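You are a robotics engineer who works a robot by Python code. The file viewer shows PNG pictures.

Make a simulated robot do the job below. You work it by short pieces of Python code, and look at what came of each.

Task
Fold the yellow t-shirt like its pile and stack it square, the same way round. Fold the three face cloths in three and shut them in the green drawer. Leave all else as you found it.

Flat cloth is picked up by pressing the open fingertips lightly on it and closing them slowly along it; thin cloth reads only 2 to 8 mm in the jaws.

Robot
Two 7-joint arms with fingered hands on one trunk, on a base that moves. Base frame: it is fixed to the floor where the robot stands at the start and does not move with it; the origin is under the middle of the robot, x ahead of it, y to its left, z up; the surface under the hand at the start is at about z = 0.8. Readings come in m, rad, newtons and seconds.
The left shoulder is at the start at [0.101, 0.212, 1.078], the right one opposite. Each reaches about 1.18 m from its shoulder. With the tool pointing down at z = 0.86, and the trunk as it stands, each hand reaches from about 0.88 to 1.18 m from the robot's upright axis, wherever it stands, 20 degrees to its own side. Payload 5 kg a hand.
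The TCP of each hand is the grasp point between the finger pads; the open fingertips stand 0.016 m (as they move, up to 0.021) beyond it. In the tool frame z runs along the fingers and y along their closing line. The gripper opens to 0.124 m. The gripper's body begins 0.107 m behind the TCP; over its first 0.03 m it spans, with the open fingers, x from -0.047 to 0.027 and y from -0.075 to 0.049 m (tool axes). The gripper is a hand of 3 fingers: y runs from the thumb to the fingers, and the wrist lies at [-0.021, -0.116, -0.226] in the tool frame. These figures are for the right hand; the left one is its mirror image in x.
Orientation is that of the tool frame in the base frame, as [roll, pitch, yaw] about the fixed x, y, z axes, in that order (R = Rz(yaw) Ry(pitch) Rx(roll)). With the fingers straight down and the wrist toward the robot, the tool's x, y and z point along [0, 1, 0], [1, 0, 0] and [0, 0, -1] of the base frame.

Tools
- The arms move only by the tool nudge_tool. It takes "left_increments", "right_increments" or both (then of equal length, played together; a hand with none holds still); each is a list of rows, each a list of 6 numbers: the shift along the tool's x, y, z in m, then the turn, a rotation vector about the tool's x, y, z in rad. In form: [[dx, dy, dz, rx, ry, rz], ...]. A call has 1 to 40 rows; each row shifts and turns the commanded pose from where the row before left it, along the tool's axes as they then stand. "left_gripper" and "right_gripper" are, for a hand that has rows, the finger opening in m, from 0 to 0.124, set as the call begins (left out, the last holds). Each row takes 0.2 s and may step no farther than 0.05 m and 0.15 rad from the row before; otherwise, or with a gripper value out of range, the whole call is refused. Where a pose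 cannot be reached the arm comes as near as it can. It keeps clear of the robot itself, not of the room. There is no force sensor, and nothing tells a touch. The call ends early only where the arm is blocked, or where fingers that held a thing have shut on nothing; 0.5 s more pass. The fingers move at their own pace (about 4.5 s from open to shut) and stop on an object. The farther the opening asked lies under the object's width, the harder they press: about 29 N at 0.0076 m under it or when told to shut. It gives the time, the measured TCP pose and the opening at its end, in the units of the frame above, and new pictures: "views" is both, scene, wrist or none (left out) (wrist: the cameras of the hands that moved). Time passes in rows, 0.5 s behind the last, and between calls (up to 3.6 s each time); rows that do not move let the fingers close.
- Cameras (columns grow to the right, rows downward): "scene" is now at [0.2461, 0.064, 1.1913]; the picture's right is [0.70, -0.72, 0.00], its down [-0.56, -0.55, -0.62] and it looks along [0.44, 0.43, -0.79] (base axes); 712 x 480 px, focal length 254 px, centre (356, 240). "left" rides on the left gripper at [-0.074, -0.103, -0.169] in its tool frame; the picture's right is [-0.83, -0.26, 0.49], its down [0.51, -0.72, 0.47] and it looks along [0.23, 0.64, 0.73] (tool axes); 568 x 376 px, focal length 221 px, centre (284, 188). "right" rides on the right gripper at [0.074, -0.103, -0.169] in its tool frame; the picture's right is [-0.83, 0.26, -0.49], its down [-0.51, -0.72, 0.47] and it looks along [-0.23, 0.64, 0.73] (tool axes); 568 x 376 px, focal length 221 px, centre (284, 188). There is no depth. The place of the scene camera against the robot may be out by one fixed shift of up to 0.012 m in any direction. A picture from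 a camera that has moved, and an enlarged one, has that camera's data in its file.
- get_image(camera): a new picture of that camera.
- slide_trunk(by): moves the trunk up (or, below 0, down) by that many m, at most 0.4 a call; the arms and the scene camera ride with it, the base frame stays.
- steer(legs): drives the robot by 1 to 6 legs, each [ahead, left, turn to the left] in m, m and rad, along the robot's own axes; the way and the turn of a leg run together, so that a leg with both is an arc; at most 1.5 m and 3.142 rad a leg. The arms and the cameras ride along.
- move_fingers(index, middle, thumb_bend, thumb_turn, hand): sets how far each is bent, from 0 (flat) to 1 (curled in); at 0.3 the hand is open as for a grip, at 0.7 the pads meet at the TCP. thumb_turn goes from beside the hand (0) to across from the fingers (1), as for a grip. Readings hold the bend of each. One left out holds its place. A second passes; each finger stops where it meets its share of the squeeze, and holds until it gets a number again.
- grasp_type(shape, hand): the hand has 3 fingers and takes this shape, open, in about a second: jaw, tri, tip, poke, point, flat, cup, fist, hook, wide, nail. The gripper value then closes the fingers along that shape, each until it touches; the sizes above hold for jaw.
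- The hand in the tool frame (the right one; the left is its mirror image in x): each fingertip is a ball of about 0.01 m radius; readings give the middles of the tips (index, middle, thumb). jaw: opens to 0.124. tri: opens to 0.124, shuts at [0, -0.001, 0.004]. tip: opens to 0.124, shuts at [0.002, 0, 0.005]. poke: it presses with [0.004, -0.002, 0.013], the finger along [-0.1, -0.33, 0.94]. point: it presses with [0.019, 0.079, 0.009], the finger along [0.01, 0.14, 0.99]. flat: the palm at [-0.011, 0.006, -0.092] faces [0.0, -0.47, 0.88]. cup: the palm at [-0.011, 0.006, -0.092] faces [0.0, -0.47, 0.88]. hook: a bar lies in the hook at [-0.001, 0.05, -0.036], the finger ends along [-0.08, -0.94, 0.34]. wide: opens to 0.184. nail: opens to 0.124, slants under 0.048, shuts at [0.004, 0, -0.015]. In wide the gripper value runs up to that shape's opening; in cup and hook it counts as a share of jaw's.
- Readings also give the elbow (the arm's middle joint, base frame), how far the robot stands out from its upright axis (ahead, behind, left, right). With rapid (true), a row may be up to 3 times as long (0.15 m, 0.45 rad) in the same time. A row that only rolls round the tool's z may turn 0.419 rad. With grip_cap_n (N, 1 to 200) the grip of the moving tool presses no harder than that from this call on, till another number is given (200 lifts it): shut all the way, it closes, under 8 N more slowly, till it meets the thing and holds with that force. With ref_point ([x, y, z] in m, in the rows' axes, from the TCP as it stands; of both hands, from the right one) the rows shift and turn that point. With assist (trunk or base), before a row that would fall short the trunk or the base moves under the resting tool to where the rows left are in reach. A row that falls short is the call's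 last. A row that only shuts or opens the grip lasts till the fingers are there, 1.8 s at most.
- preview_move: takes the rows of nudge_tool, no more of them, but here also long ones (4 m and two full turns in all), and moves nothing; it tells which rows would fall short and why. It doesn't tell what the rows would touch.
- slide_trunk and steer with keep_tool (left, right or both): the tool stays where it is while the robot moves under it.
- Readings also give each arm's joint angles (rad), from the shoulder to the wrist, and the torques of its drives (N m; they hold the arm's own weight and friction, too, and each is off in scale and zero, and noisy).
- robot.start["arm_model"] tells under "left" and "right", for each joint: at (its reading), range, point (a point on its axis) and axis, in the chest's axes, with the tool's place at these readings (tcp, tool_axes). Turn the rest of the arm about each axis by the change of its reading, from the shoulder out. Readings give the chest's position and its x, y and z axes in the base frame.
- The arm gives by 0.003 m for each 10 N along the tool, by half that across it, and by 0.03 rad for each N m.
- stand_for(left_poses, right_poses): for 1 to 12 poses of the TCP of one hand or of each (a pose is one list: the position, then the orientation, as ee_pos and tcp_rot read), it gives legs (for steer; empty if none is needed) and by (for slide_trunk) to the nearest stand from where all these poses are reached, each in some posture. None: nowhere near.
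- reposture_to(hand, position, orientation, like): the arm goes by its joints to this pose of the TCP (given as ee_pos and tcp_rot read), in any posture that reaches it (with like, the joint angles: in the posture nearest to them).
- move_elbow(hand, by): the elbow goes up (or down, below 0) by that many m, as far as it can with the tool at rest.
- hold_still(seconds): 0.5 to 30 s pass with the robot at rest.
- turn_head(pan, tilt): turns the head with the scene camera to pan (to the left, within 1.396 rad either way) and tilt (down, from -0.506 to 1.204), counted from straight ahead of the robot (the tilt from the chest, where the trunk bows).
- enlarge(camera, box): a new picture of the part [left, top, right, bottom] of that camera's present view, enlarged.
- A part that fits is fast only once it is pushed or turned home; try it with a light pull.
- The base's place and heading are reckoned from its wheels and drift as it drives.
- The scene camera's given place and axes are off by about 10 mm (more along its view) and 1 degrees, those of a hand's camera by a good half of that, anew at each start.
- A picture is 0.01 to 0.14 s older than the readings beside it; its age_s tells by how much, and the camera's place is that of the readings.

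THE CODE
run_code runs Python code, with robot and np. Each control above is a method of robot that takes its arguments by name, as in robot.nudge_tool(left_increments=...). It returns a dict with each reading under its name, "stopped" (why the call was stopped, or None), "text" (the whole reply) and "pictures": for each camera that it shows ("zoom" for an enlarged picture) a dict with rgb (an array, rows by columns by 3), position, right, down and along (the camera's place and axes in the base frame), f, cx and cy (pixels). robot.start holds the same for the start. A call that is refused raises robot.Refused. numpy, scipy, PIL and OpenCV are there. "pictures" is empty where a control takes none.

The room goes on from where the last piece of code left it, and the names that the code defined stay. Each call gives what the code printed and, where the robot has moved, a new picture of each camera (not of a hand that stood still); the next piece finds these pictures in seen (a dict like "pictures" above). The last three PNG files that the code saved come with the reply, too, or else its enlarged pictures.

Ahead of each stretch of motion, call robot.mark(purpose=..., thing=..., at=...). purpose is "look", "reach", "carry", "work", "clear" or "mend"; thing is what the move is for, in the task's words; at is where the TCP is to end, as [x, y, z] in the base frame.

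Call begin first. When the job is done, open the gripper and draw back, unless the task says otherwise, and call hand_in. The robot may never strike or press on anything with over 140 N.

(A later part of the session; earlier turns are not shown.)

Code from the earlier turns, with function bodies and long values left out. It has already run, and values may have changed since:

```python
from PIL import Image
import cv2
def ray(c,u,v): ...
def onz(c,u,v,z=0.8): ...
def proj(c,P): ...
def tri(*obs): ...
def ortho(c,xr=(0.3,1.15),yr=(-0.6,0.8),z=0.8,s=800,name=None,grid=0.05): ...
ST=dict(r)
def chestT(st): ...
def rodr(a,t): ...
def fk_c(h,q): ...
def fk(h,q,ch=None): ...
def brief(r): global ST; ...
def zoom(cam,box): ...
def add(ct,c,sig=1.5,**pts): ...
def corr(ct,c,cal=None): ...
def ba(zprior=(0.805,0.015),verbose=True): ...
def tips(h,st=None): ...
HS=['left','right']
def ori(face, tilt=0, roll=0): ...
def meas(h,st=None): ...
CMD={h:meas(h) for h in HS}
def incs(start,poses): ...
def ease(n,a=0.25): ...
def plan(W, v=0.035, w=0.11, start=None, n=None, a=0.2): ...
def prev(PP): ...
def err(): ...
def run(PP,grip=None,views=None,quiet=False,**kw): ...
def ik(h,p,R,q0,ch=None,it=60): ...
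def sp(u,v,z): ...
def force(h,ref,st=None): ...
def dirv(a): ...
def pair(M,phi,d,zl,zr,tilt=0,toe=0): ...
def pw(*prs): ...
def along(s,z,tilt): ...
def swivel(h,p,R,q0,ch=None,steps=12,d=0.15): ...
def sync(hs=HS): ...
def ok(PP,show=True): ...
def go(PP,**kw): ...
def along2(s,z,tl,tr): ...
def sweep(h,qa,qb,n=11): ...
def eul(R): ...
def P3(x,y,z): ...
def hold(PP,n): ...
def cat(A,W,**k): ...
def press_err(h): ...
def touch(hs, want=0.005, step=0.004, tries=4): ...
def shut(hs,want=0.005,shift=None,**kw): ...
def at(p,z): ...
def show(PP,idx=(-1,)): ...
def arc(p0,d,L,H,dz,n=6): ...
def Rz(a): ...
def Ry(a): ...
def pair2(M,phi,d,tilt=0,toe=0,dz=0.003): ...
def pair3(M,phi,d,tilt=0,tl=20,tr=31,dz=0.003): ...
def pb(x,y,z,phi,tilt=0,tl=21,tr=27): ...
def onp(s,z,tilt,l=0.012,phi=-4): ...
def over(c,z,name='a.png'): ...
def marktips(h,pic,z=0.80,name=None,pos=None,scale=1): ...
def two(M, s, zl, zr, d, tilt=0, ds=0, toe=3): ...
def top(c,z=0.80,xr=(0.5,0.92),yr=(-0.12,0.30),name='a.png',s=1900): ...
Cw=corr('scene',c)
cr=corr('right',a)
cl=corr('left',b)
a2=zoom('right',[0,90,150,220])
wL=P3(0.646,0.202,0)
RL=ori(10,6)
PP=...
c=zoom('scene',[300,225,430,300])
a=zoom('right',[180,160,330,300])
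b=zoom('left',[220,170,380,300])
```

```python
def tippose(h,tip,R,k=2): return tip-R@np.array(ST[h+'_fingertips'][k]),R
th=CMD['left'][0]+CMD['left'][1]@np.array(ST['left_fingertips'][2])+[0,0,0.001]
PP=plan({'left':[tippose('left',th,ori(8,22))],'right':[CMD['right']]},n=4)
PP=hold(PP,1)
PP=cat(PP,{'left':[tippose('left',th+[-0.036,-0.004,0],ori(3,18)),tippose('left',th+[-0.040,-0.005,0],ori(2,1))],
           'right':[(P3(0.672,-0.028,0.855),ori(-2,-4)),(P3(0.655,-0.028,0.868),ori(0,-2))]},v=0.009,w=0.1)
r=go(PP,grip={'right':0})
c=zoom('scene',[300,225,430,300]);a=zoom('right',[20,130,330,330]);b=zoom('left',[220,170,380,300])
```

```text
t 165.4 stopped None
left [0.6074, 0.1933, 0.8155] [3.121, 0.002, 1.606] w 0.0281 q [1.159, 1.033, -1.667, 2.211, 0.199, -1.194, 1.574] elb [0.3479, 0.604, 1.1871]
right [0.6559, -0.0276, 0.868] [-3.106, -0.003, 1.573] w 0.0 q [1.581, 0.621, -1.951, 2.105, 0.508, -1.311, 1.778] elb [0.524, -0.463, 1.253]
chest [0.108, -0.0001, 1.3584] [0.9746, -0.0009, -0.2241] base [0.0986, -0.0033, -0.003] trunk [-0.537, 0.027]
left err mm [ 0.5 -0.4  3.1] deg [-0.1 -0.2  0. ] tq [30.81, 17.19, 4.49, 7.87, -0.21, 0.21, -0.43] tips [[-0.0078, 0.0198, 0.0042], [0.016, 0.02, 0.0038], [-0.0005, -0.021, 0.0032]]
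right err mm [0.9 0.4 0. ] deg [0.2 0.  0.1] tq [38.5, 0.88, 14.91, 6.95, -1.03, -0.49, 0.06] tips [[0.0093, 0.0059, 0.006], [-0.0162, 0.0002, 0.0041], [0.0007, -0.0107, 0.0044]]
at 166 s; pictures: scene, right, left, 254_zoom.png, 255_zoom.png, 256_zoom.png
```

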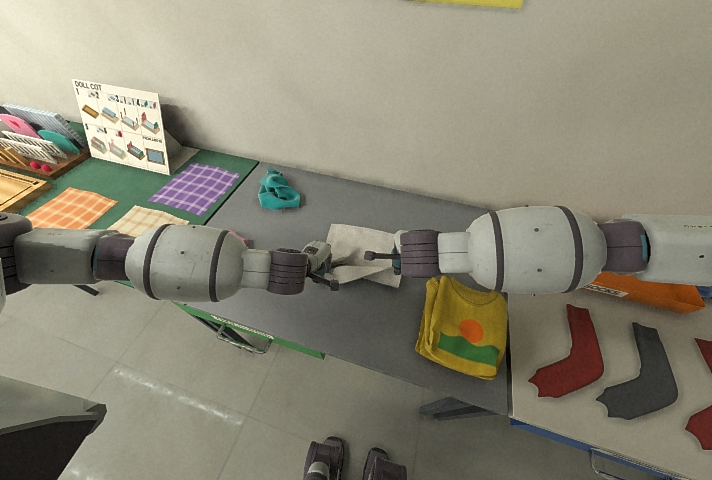

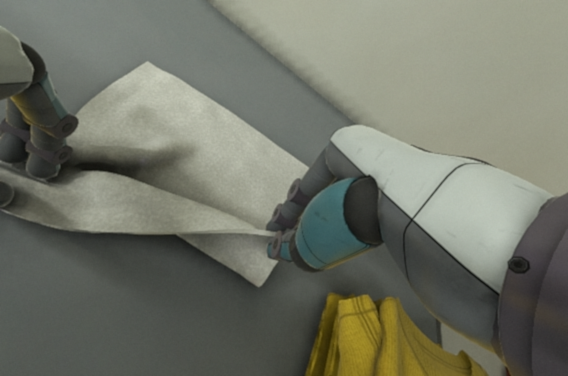

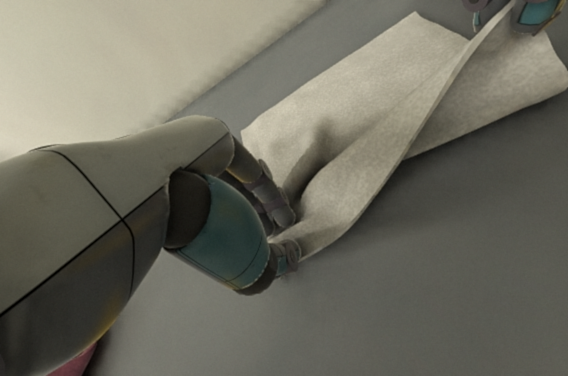

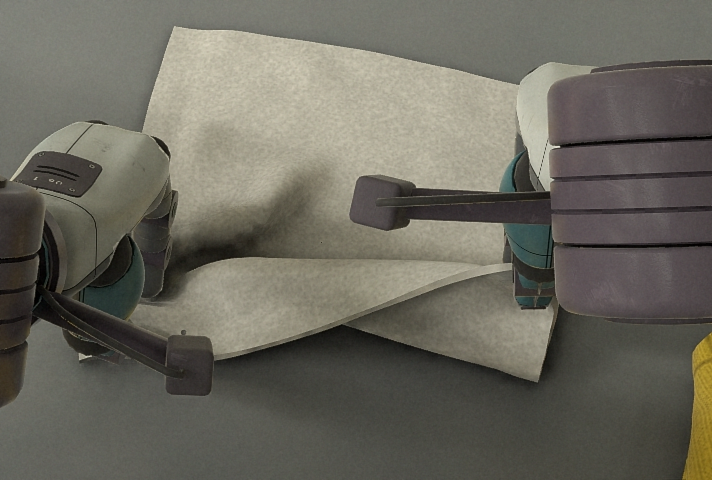

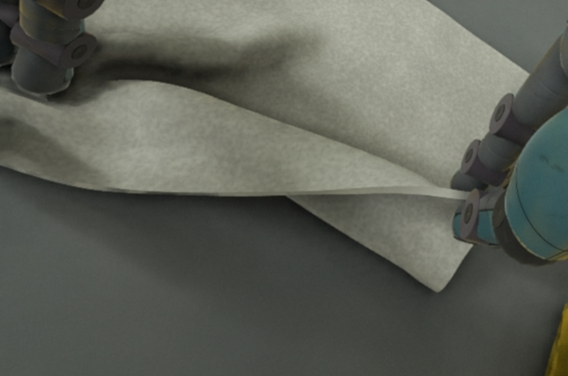

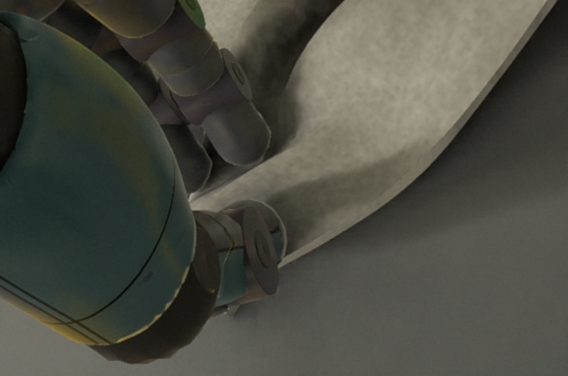

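```python
r=shut(['left'],want=0.003,quiet=True);print(ST['left_fingertips'])
PP=plan({'left':[(P3(0.622,0.198,0.86),ori(0,0)),(P3(0.625,0.203,0.895),ori(0,0)),(P3(0.600,0.203,0.882),ori(0,0))],
         'right':[(P3(0.645,-0.028,0.888),ori(0,0)),(P3(0.622,-0.028,0.908),ori(0,0)),(P3(0.594,-0.028,0.897),ori(0,0))]},v=0.015)
r=go(PP)
c=zoom('scene',[300,195,440,310]);a=zoom('right',[20,40,330,300]);b=zoom('left',[240,20,560,300])
top(corr('scene',c));Image.fromarray(a['rgb']).save('b.png');Image.fromarray(b['rgb']).save('c.png')
```

```text
[[-0.0111, 0.0113, 0.0043], [0.0151, 0.0073, 0.0031], [-0.0024, -0.0082, 0.0024]]
t 170.9 stopped None
left [0.5997, 0.2028, 0.8807] [-3.142, 0.0, 1.574] w 0.0 q [1.248, 1.11, -1.639, 2.321, 0.337, -1.22, 1.485] elb [0.3361, 0.6241, 1.2249]
right [0.5944, -0.0272, 0.8963] [-3.14, 0.002, 1.569] w 0.0 q [1.583, 0.635, -1.969, 2.278, 0.447, -1.461, 1.869] elb [0.52, -0.4689, 1.2551]
chest [0.1083, 0.0002, 1.359] [0.9748, -0.001, -0.223] base [0.0987, -0.0033, -0.003] trunk [-0.537, 0.027]
left err mm [-0.3 -0.2 -1.3] deg [ 0.  -0.   0.2] tq [35.41, 16.92, 7.42, 9.43, -1.59, 0.49, -0.37] tips [[-0.0122, 0.0098, 0.0047], [0.0147, 0.0052, 0.0038], [-0.0018, -0.0076, 0.0031]]
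right err mm [ 0.4  0.8 -0.7] deg [-0.1  0.1 -0.1] tq [34.28, 0.79, 14.67, 6.32, -1.13, -0.45, 0.09] tips [[0.0093, 0.0059, 0.006], [-0.0162, 0.0002, 0.0041], [0.0007, -0.0107, 0.0044]]
at 171 s; pictures: scene, right, left, a.png, b.png, c.png
```

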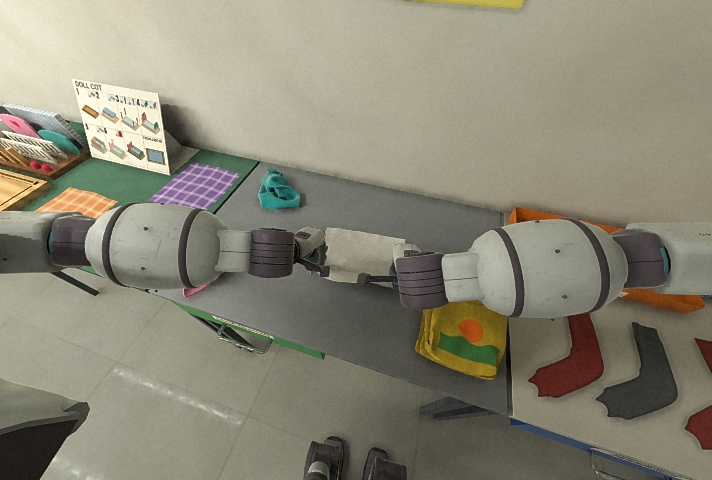

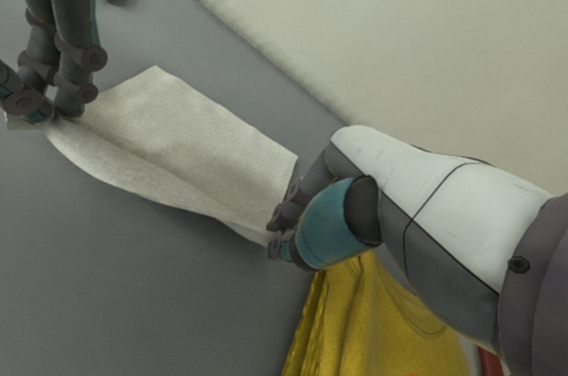

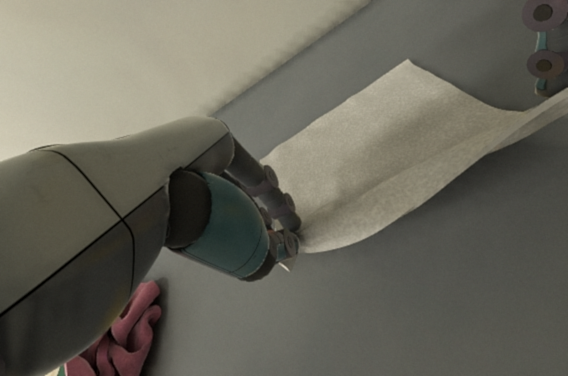

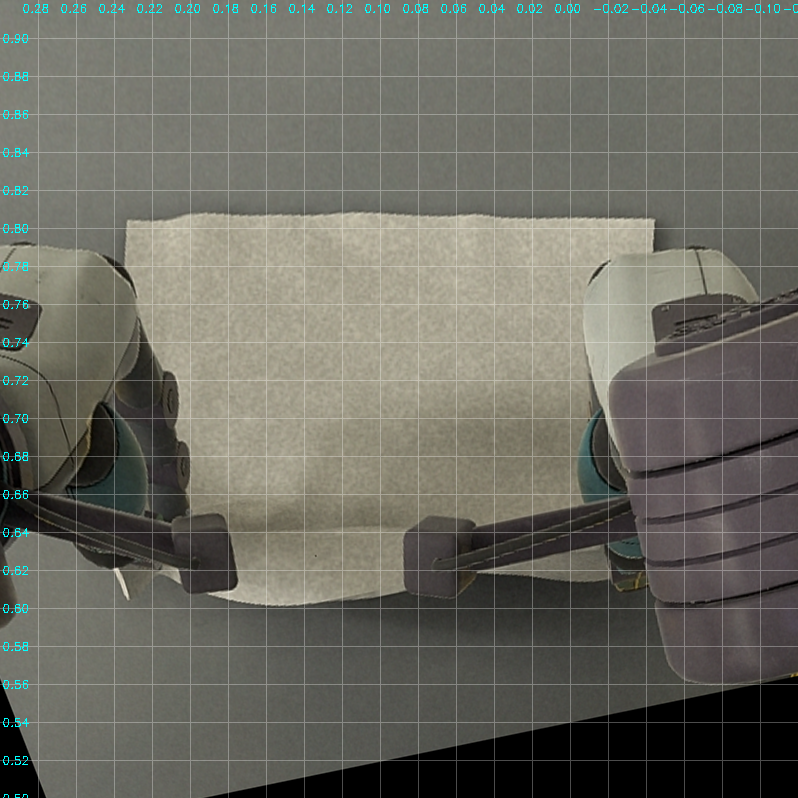

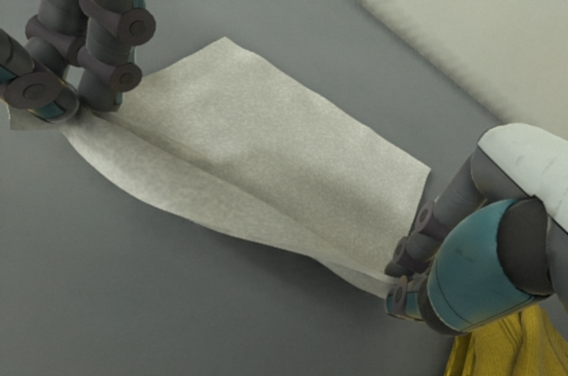

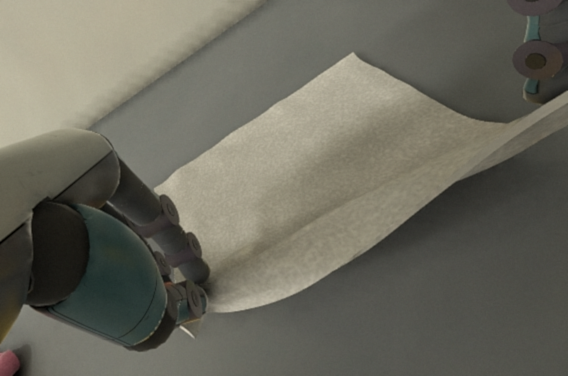

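```python
robot.mark(purpose="work",thing="white face cloth",at=[0.68,-0.028,0.836])
PP=plan({'left':[(P3(0.625,0.206,0.872),ori(0,-20)),(P3(0.648,0.207,0.85),ori(0,-40)),(P3(0.661,0.207,0.835),ori(0,-50))],
         'right':[(P3(0.630,-0.028,0.887),ori(0,-20)),(P3(0.665,-0.028,0.858),ori(0,-40)),(P3(0.682,-0.028,0.838),ori(0,-50))]},v=0.018,w=0.12)
r=go(PP,quiet=True)
c0=zoom('scene',[300,195,440,310])
robot.mark(purpose="clear",thing="white face cloth",at=[0.74,-0.028,0.87])
PP=plan({h:[(CMD[h][0]+[0.002,0,0.012],CMD[h][1])] for h in HS},n=5,a=0.05)
PP=cat(PP,{h:[(PP[h][-1][0]+[0.025,0,0.003],ori(0,-46)),(PP[h][-1][0]+[0.06,0,0.025],ori(0,-30))] for h in HS},v=0.018)
r=go(PP,grip={'left':0.03,'right':0.03})
c=zoom('scene',[300,195,440,310]);a=zoom('right',[0,60,330,376])
```

```text
t 176.1 stopped None
left [0.7229, 0.2068, 0.8715] [-2.62, 0.0, 1.569] w 0.0312 q [1.443, 0.853, -1.58, 1.74, 1.187, -1.267, 0.948] elb [0.4489, 0.5478, 1.235]
right [0.7441, -0.0272, 0.8747] [-2.618, 0.0, 1.573] w 0.0323 q [1.651, 0.506, -1.85, 1.618, 1.297, -1.183, 1.196] elb [0.5569, -0.413, 1.281]
chest [0.1089, 0.0002, 1.3584] [0.9743, -0.001, -0.2253] base [0.0987, -0.0033, -0.003] trunk [-0.537, 0.027]
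left err mm [-0.1 -0.2 -0.5] deg [-0.  -0.1 -0.1] tq [54.45, 10.53, 10.45, 3.69, 0.01, 0.6, -0.45] tips [[-0.0091, 0.0242, 0.005], [0.0159, 0.025, 0.0046], [0.0001, -0.0252, 0.004]]
right err mm [ 0.1  0.8 -0.3] deg [ 0.  -0.   0.1] tq [44.65, -0.66, 17.47, 2.83, 0.1, 0.21, 0.04] tips [[0.0078, 0.0258, 0.0046], [-0.0153, 0.025, 0.0047], [-0.0006, -0.0268, 0.0026]]
at 176 s; pictures: scene, right, left, 267_zoom.png, 270_zoom.png, 271_zoom.png
```

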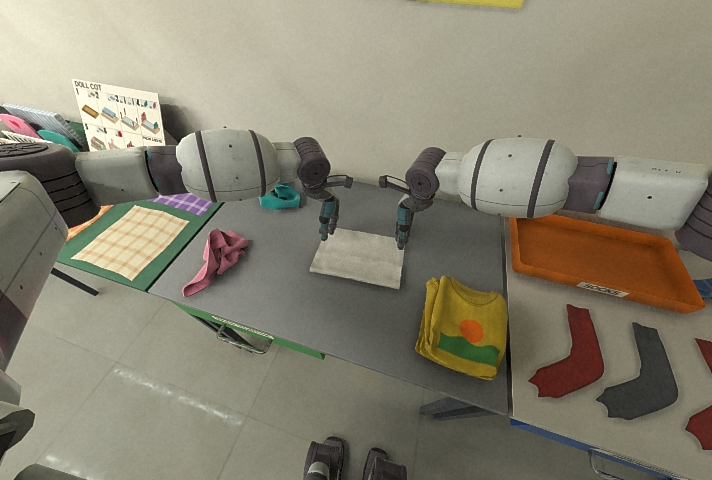

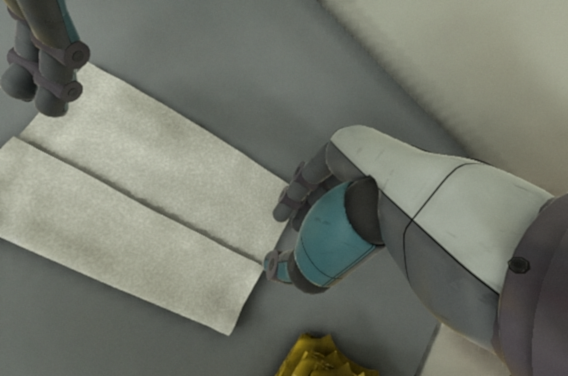

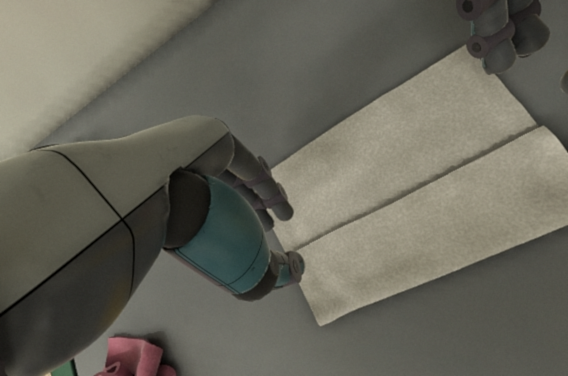

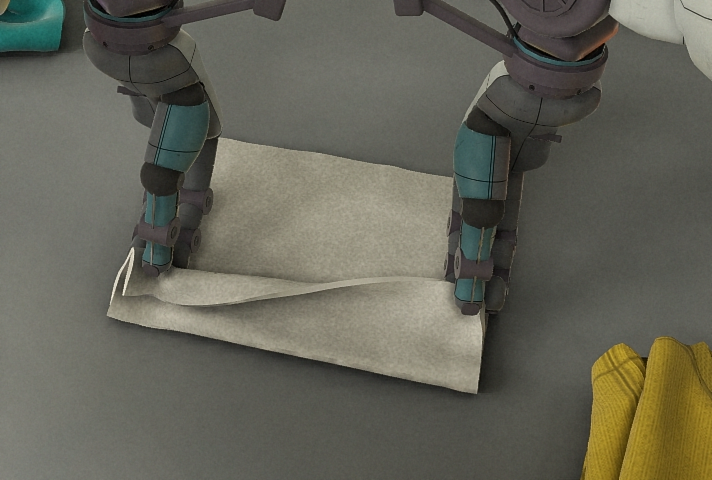

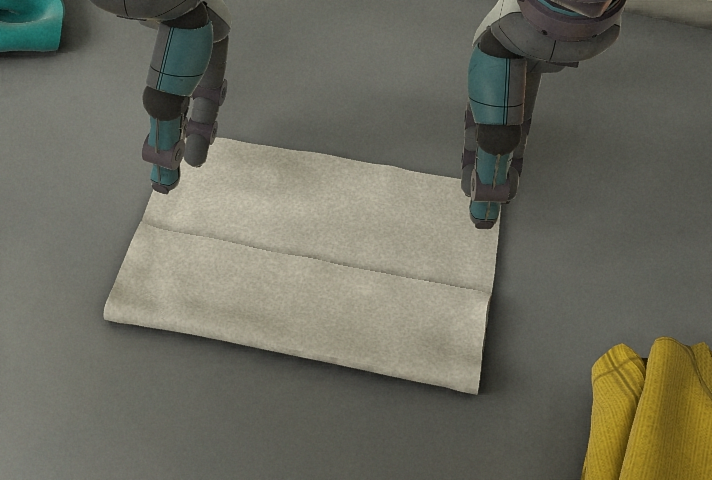

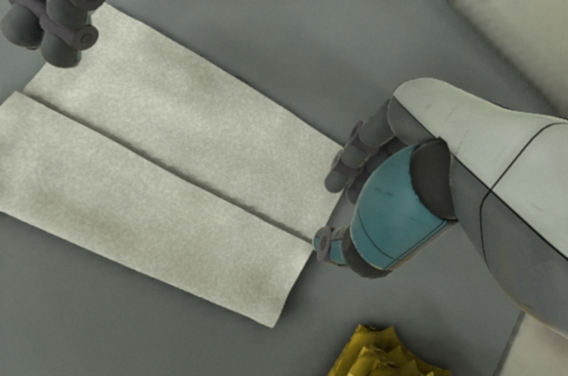

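```python
Cw=corr('scene',c);top(Cw,z=0.801)
cl=corr('left',seen['left']);cr=corr('right',seen['right'])
print('left cam: foldL',onz(cl,320,325,0.803),'T left',onz(cl,296,252,0.805),'FR',onz(cl,466,44,0.80))
print('right cam: foldR',onz(cr,230,335,0.803),'T right',onz(cr,263,266,0.805),'FL',onz(cr,88,62,0.8))
```

```text
left cam: foldL [0.62025828 0.23820478 0.803     ] T left [0.70189669 0.22256038 0.805     ] FR [ 0.80354064 -0.03572809  0.8       ]
right cam: foldR [ 0.6087629  -0.05106132  0.803     ] T right [ 0.69620369 -0.04627271  0.805     ] FL [0.80122174 0.22774155 0.8       ]
at 176 s; pictures: a.png
```

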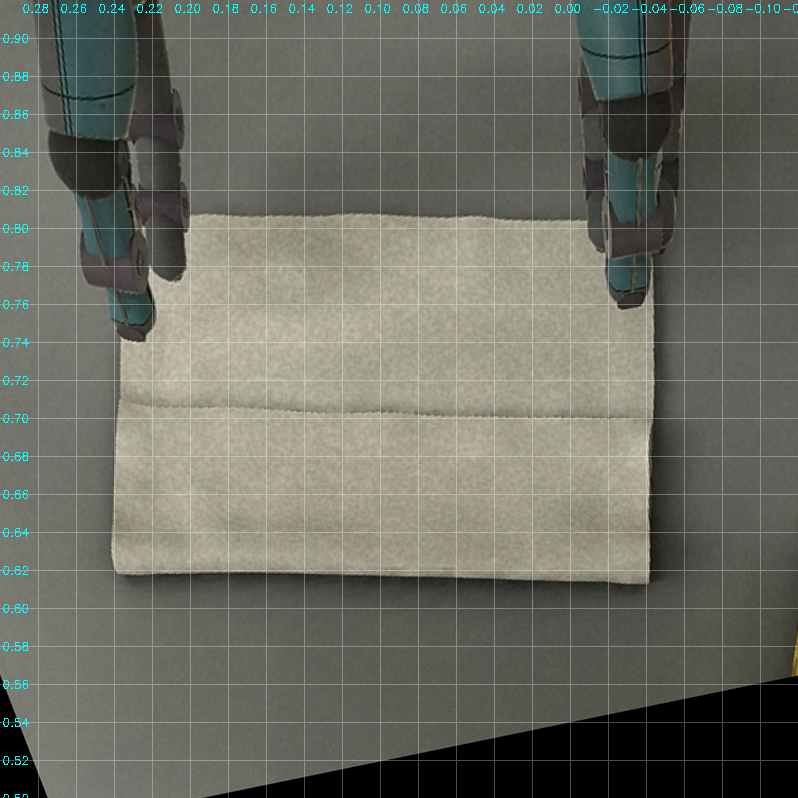

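```python
eL=P3(0.778,0.203,0);eR=P3(0.775,-0.020,0)
RL=ori(0,-1.5);RR=ori(0,-1.5)
PP=plan({'left':[(at(eL,0.855),ori(0,-8)),(at(eL,0.828),RL)],'right':[(at(eR,0.858),ori(0,-8)),(at(eR,0.831),RR)]},v=0.022,w=0.13)
PP=cat(PP,{'left':[(at(eL,0.8125),RL)],'right':[(at(eR,0.8155),RR)]},n=3)
robot.mark(purpose="reach",thing="white face cloth",at=at(eR,0.818).tolist())
r=go(PP);touch(HS)
a=zoom('right',[200,160,350,300]);b=zoom('left',[220,160,370,300])
```

```text
t 178.4 stopped None
left [0.7781, 0.2027, 0.8136] [-3.115, 0.0, 1.569] w 0.0315 q [1.297, 0.88, -1.609, 1.81, 0.518, -0.984, 1.29] elb [0.4199, 0.5571, 1.195]
right [0.7761, -0.0189, 0.8186] [-3.119, -0.003, 1.573] w 0.0304 q [1.55, 0.52, -1.934, 1.754, 0.555, -1.096, 1.653] elb [0.5429, -0.421, 1.238]
chest [0.1065, -0.0001, 1.3594] [0.9755, -0.001, -0.2201] base [0.0987, -0.0033, -0.003] trunk [-0.537, 0.027]
left err mm [ 0.1 -0.3  1.1] deg [ 0.   0.  -0.1] tq [44.63, 14.6, 7.32, 4.61, -0.38, 0.37, -0.42] tips [[-0.0091, 0.0242, 0.005], [0.0144, 0.0257, 0.0037], [0.0002, -0.0262, 0.0027]]
right err mm [1.1 1.1 3.1] deg [ 0.2 -0.2  0.1] tq [36.58, 0.16, 13.44, 4.93, -0.07, -0.06, 0.06] tips [[0.0081, 0.0206, 0.004], [-0.0146, 0.0241, 0.0044], [-0.0003, -0.0203, 0.0018]]
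{'left': (np.float64(0.0048), np.float64(0.8133)), 'right': (np.float64(0.0032), np.float64(0.8187))}
at 179 s; pictures: scene, right, left, 276_zoom.png, 277_zoom.png
```

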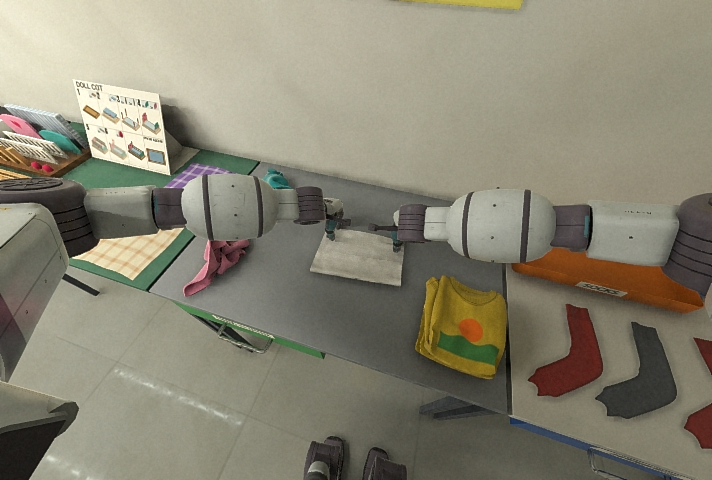

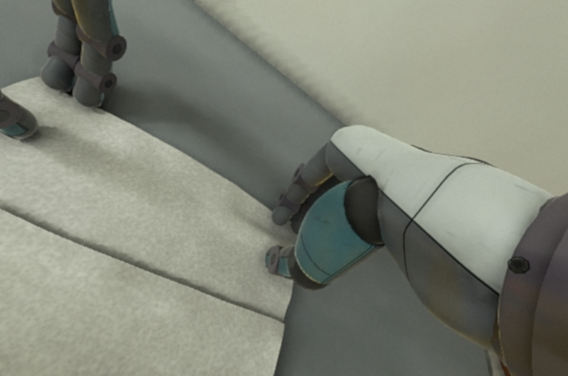

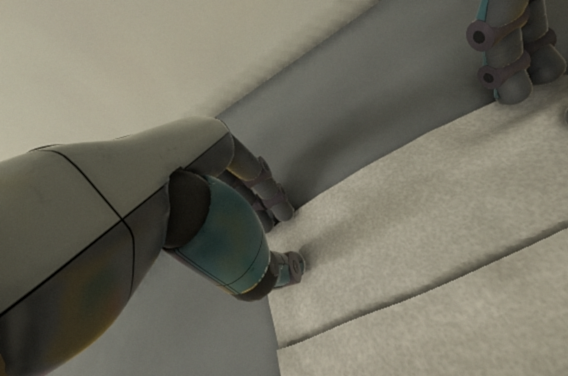

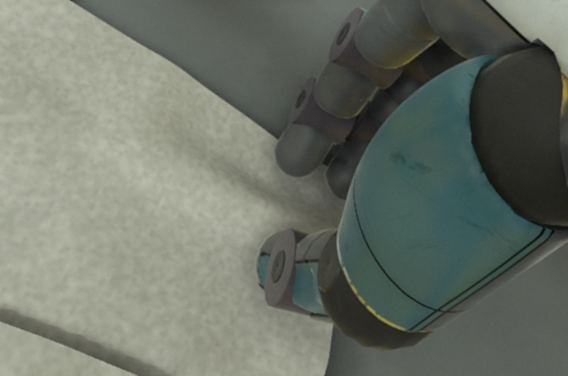

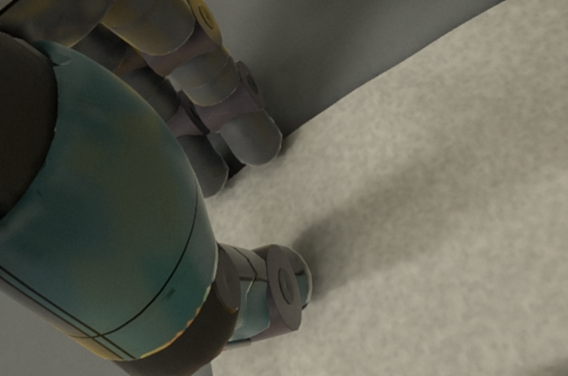

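```python
r=shut(HS,want=0.003,quiet=True);print(ST['left_fingertips'],ST['right_fingertips'])
robot.mark(purpose="work",thing="white face cloth",at=[0.672,-0.02,0.84])
PP=plan({h:[(meas(h)[0]+[-0.004,0,0.02],ori(0,4)),(meas(h)[0]+[-0.025,0,0.045],ori(0 if h=='left' else -2,12))] for h in HS},v=0.015)
r=go(PP)
c=zoom('scene',[300,195,440,310]);a=zoom('right',[0,40,330,376]);b=zoom('left',[240,40,568,376])
top(corr('scene',c),z=0.801);Image.fromarray(a['rgb']).save('b.png');Image.fromarray(b['rgb']).save('c.png')
```

```text
[[-0.0086, 0.0022, 0.0038], [0.0144, 0.0004, 0.0031], [0.0, -0.018, 0.0034]] [[0.014, 0.0095, 0.0045], [-0.0151, 0.0067, 0.0033], [0.0029, -0.0076, 0.0029]]
t 185.5 stopped None
left [0.7519, 0.2027, 0.8564] [2.932, 0.002, 1.569] w 0.0 q [1.223, 0.974, -1.576, 2.012, 0.161, -1.044, 1.492] elb [0.3791, 0.587, 1.1929]
right [0.7497, -0.019, 0.8627] [2.937, 0.0, 1.541] w 0.0 q [1.538, 0.562, -1.943, 1.951, 0.262, -1.306, 1.838] elb [0.532, -0.4391, 1.234]
chest [0.1081, 0.0001, 1.3592] [0.975, -0.001, -0.2224] base [0.0987, -0.0033, -0.003] trunk [-0.537, 0.027]
left err mm [-0.6  0.3 -1.6] deg [-0.1 -0.  -0.1] tq [44.35, 18.28, 9.24, 7.4, -1.85, 0.27, -0.36] tips [[-0.0083, 0.0021, 0.0051], [0.0144, 0.0004, 0.0031], [0.0, -0.018, 0.0034]]
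right err mm [-0.6  0.3 -1.1] deg [0.  0.3 0.3] tq [39.81, 1.66, 16.56, 5.73, -1.24, -0.9, 0.05] tips [[0.0042, 0.0111, 0.0048], [-0.0157, 0.0069, 0.0023], [-0.0009, -0.007, 0.002]]
at 186 s; pictures: scene, right, left, a.png, b.png, c.png
```

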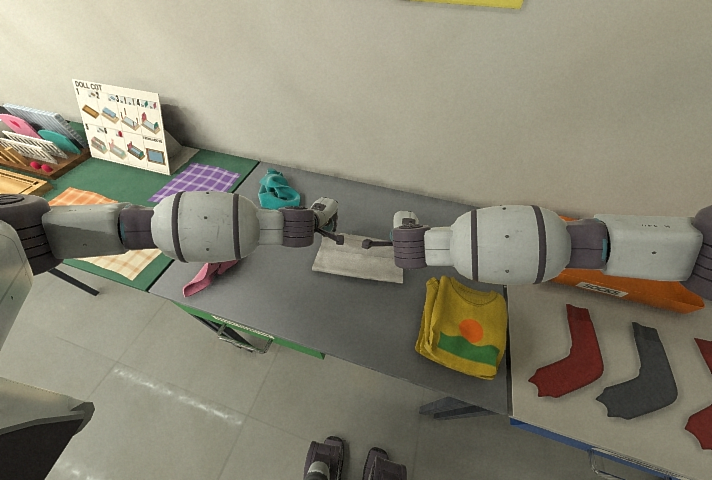

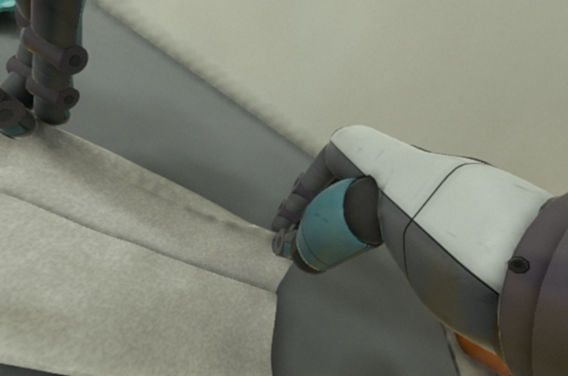

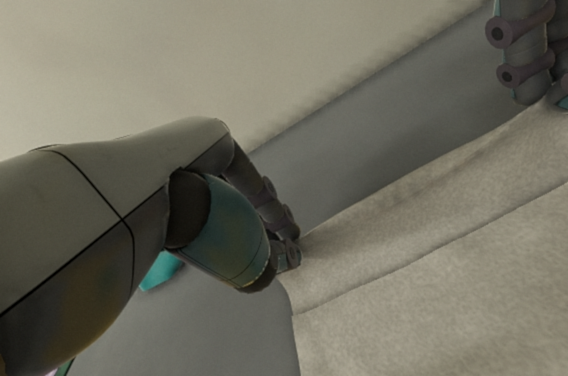

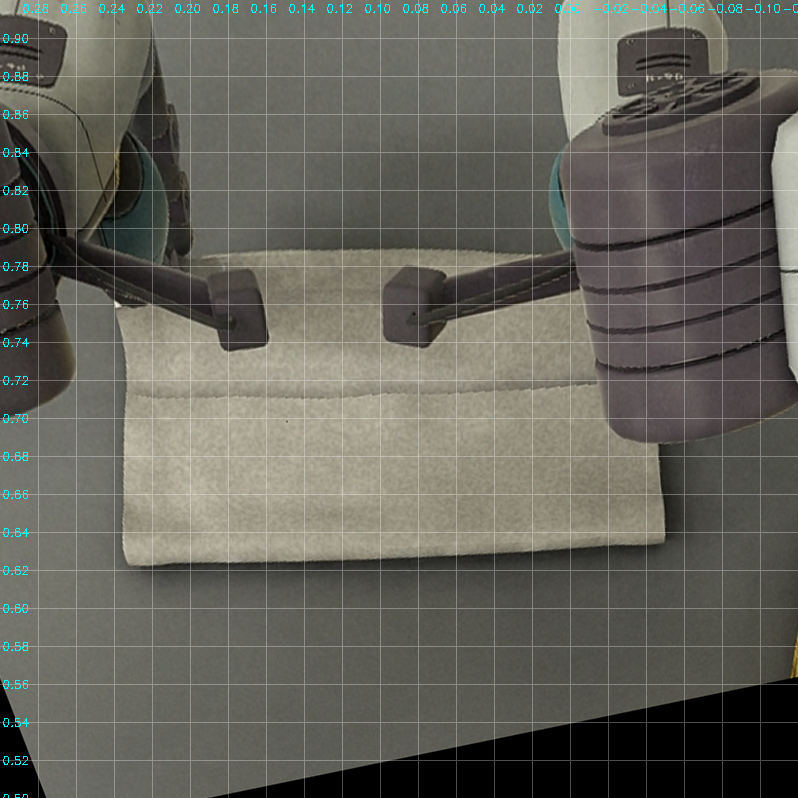

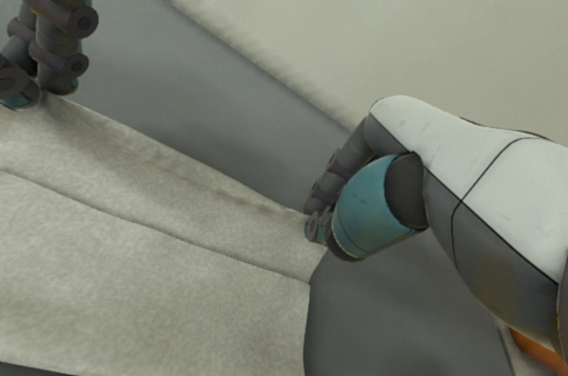

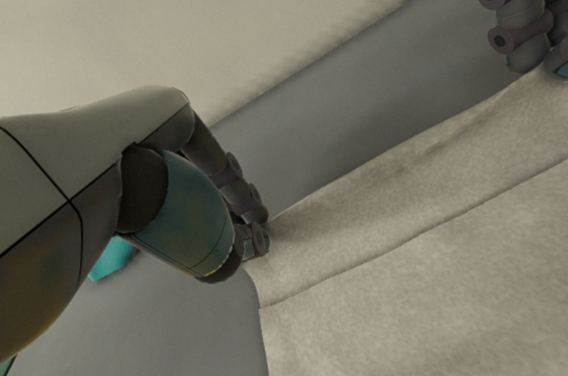

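```python
PP=plan({'left':[(P3(0.715,0.202,0.864),ori(1,24)),(P3(0.683,0.201,0.85),ori(1,37)),(P3(0.668,0.201,0.836),ori(1,44))],
         'right':[(P3(0.72,-0.020,0.868),ori(-4,24)),(P3(0.69,-0.021,0.854),ori(-6,37)),(P3(0.675,-0.022,0.84),ori(-7,43))]},v=0.018,w=0.12)
P2=plan({h:[(PP[h][-1][0]+[-0.002,0,0.011],PP[h][-1][1])] for h in HS},start={h:PP[h][-1] for h in HS},n=5,a=0.05)
P2=cat(P2,{h:[(P2[h][-1][0]+[-0.025,0,0.005],ori(1 if h=='left' else -7,40)),(P2[h][-1][0]+[-0.05,0,0.04],ori(1 if h=='left' else -5,24))] for h in HS},v=0.018)
PT={h:PP[h]+P2[h] for h in HS};ok(PT);show(PT,idx=(len(PP['left'])-1,-1))
```

```text
['every row is in reach']
left 6 [ 0.88  0.99 -1.63  2.08 -0.86 -1.28  1.96] 0.0 elb [0.3  0.59 1.12] wr [0.43 0.22 0.92]
left 16 [ 1.    1.11 -1.59  2.35 -0.32 -1.27  1.69] 0.0 elb [0.3  0.62 1.18] wr [0.42 0.22 1.05]
right 6 [ 1.33  0.45 -2.14  1.98 -0.43 -1.84  2.1 ] 0.0 elb [ 0.52 -0.39  1.14] wr [ 0.44 -0.01  0.93]
right 16 [ 1.41  0.56 -2.01  2.25 -0.09 -1.75  1.98] 0.0 elb [ 0.51 -0.44  1.18] wr [ 0.42 -0.03  1.05]
at 186 s; pictures: scene
```

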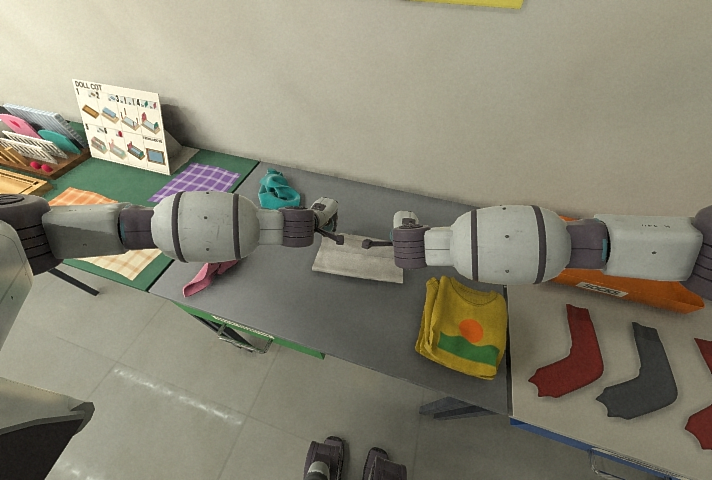

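```python
r=go(PP,quiet=True)
robot.mark(purpose="clear",thing="white face cloth",at=P2['right'][-1][0].tolist())
r=go(P2,grip={'left':0.035,'right':0.035})
c=zoom('scene',[295,215,435,310]);top(corr('scene',c),z=0.808)
```

```text
t 190.5 stopped None
left [0.6147, 0.2007, 0.8865] [2.721, 0.0, 1.588] w 0.0321 q [0.99, 1.112, -1.585, 2.349, -0.33, -1.272, 1.691] elb [0.297, 0.6249, 1.177]
right [0.6232, -0.0221, 0.8902] [2.719, 0.003, 1.482] w 0.0357 q [1.292, 0.6, -1.883, 2.246, -0.157, -1.742, 1.857] elb [0.484, -0.454, 1.1441]
chest [0.1084, 0.0002, 1.3588] [0.9746, -0.001, -0.224] base [0.0987, -0.0033, -0.003] trunk [-0.537, 0.027]
left err mm [-1.3 -0.3 -0.5] deg [ 0.  -0.1 -0. ] tq [30.02, 23.41, 5.95, 12.94, -2.12, 0.11, -0.32] tips [[-0.0079, 0.0268, 0.0049], [0.0151, 0.0262, 0.0053], [-0.0003, -0.0288, 0.0043]]
right err mm [ 0.2 -0.1 -0.8] deg [-0.2 -0.2 -0.1] tq [31.22, 1.36, 13.12, 8.89, -1.8, -0.59, 0.06] tips [[0.008, 0.0273, 0.0051], [-0.0145, 0.0276, 0.0044], [0.0, -0.0288, 0.0045]]
at 191 s; pictures: scene, right, left, a.png
```

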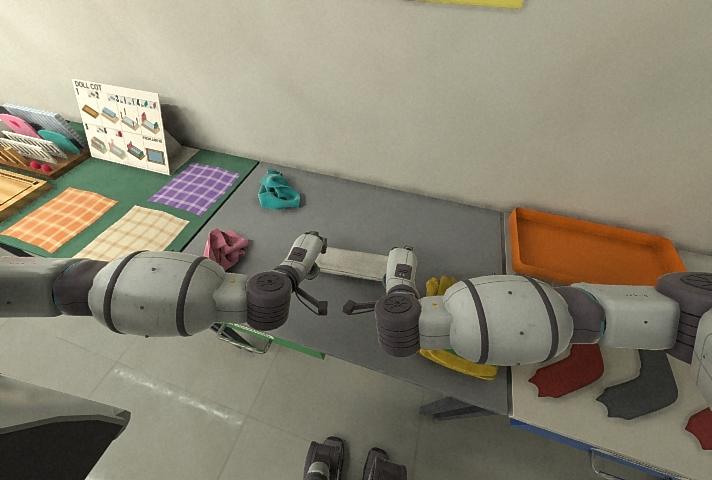

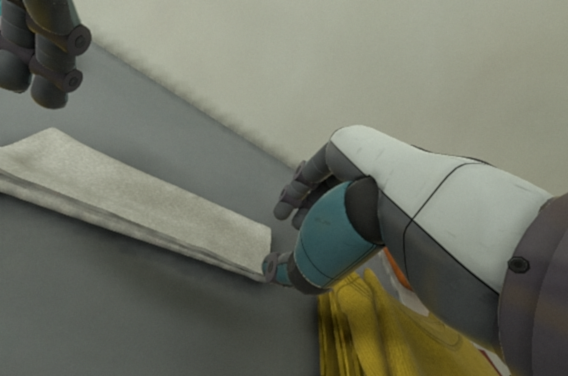

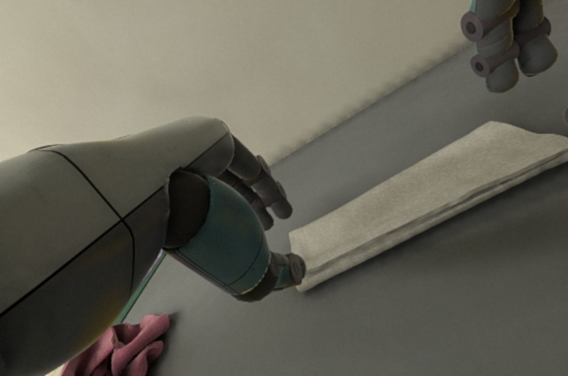

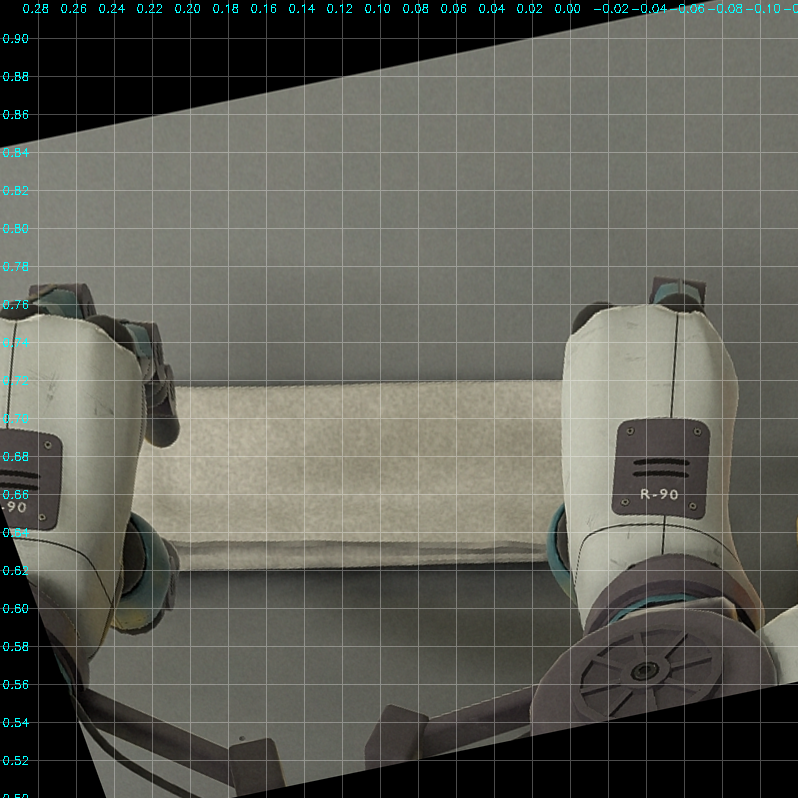

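```python
robot.mark(purpose="reach",thing="pink face cloth",at=[0.60,0.36,0.97])
PP=plan({'left':[(P3(0.62,0.26,0.95),ori(-10,10)),(P3(0.64,0.38,0.98),ori(-30,3))],'right':[(P3(0.62,-0.015,0.95),ori(8,10)),(P3(0.62,0.0,0.975),ori(30,3))]},v=0.035)
r=go(PP,quiet=True)
r=robot.steer(legs=[[-0.025,0.34,0]]);brief(r);sync()
S5=r['pictures']['scene']
K1=zoom('scene',[260,215,380,320]);K2=zoom('scene',[320,165,410,240])
```

```text
t 196.6 stopped None
left [0.6149, 0.7158, 0.9797] [3.089, 0.0, 1.045] w 0.0321 q [1.393, 1.522, -1.531, 2.136, 1.216, -0.586, 0.209] elb [0.1578, 1.025, 1.3329]
right [0.5955, 0.3364, 0.9743] [3.088, -0.002, 2.096] w 0.0357 q [1.597, 0.763, -1.78, 2.297, 0.56, -1.117, 1.264] elb [0.464, -0.18, 1.2751]
chest [0.0835, 0.3356, 1.359] [0.975, 0.0, -0.222] base [0.0796, 0.3339, 0.001] trunk [-0.537, 0.026]
at 197 s; pictures: scene, right, left, 298_zoom.png, 299_zoom.png
```

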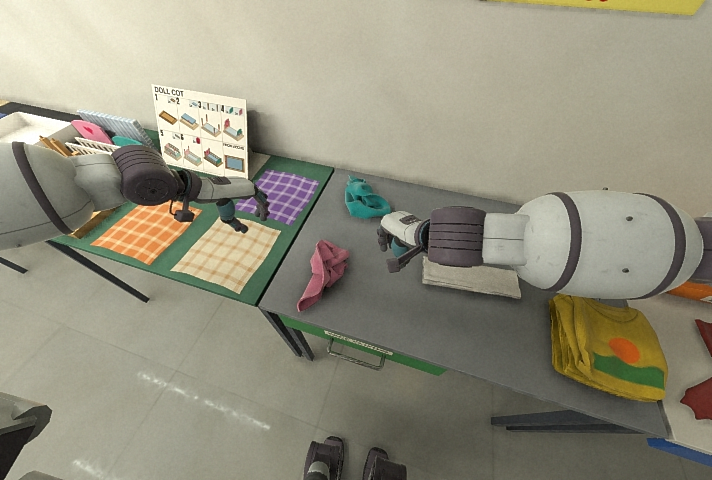

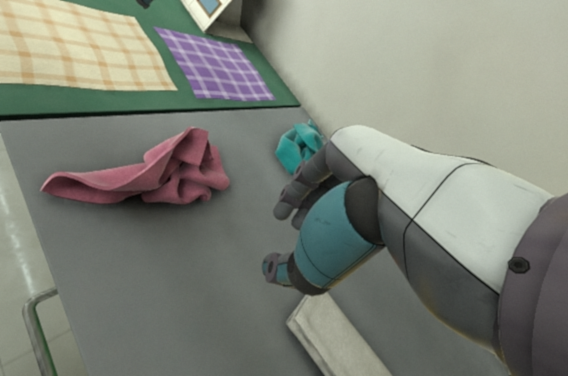

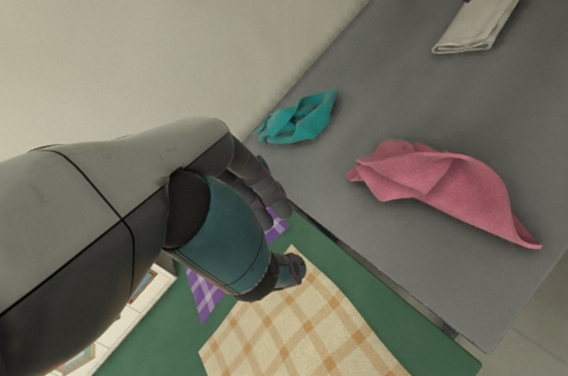

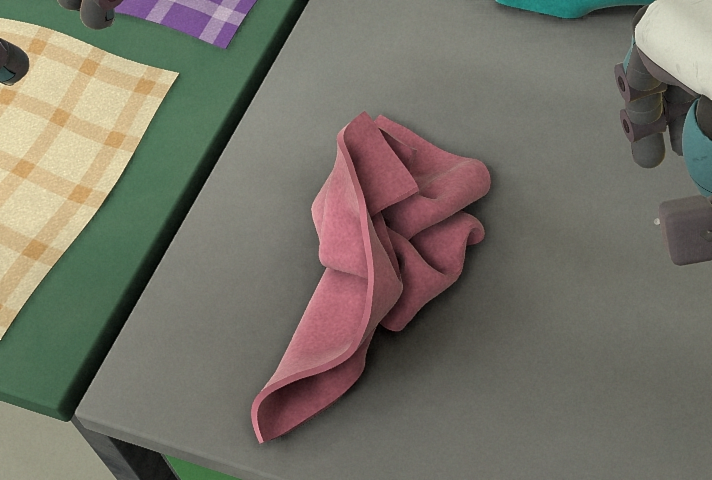

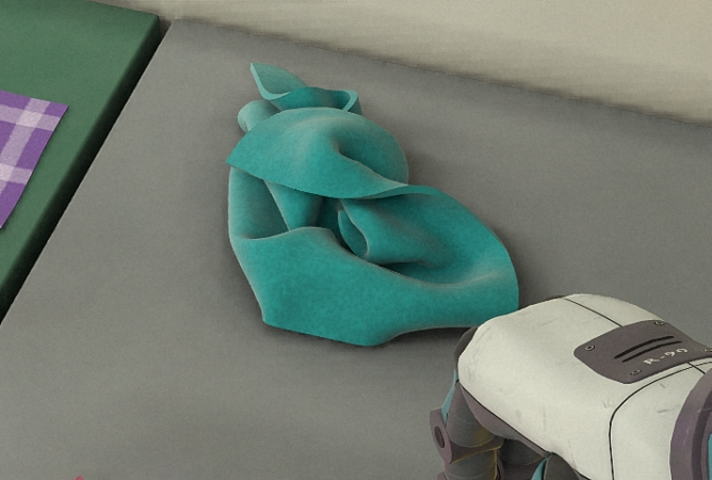

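```python
Kr=zoom('right',[30,105,245,225]);Kl=zoom('left',[335,120,555,265]);Ks=zoom('scene',[285,230,370,320])
Kr_=corr('right',Kr);Kl_=corr('left',Kl);Ks_=corr('scene',Ks)
for n,k in(('a',Kr),('b',Kl),('c',Ks)): Image.fromarray(cv2.resize(k['rgb'],None,fx=2,fy=2,interpolation=cv2.INTER_CUBIC)).save(n+'.png')
```

```text
at 197 s; pictures: a.png, b.png, c.png
```

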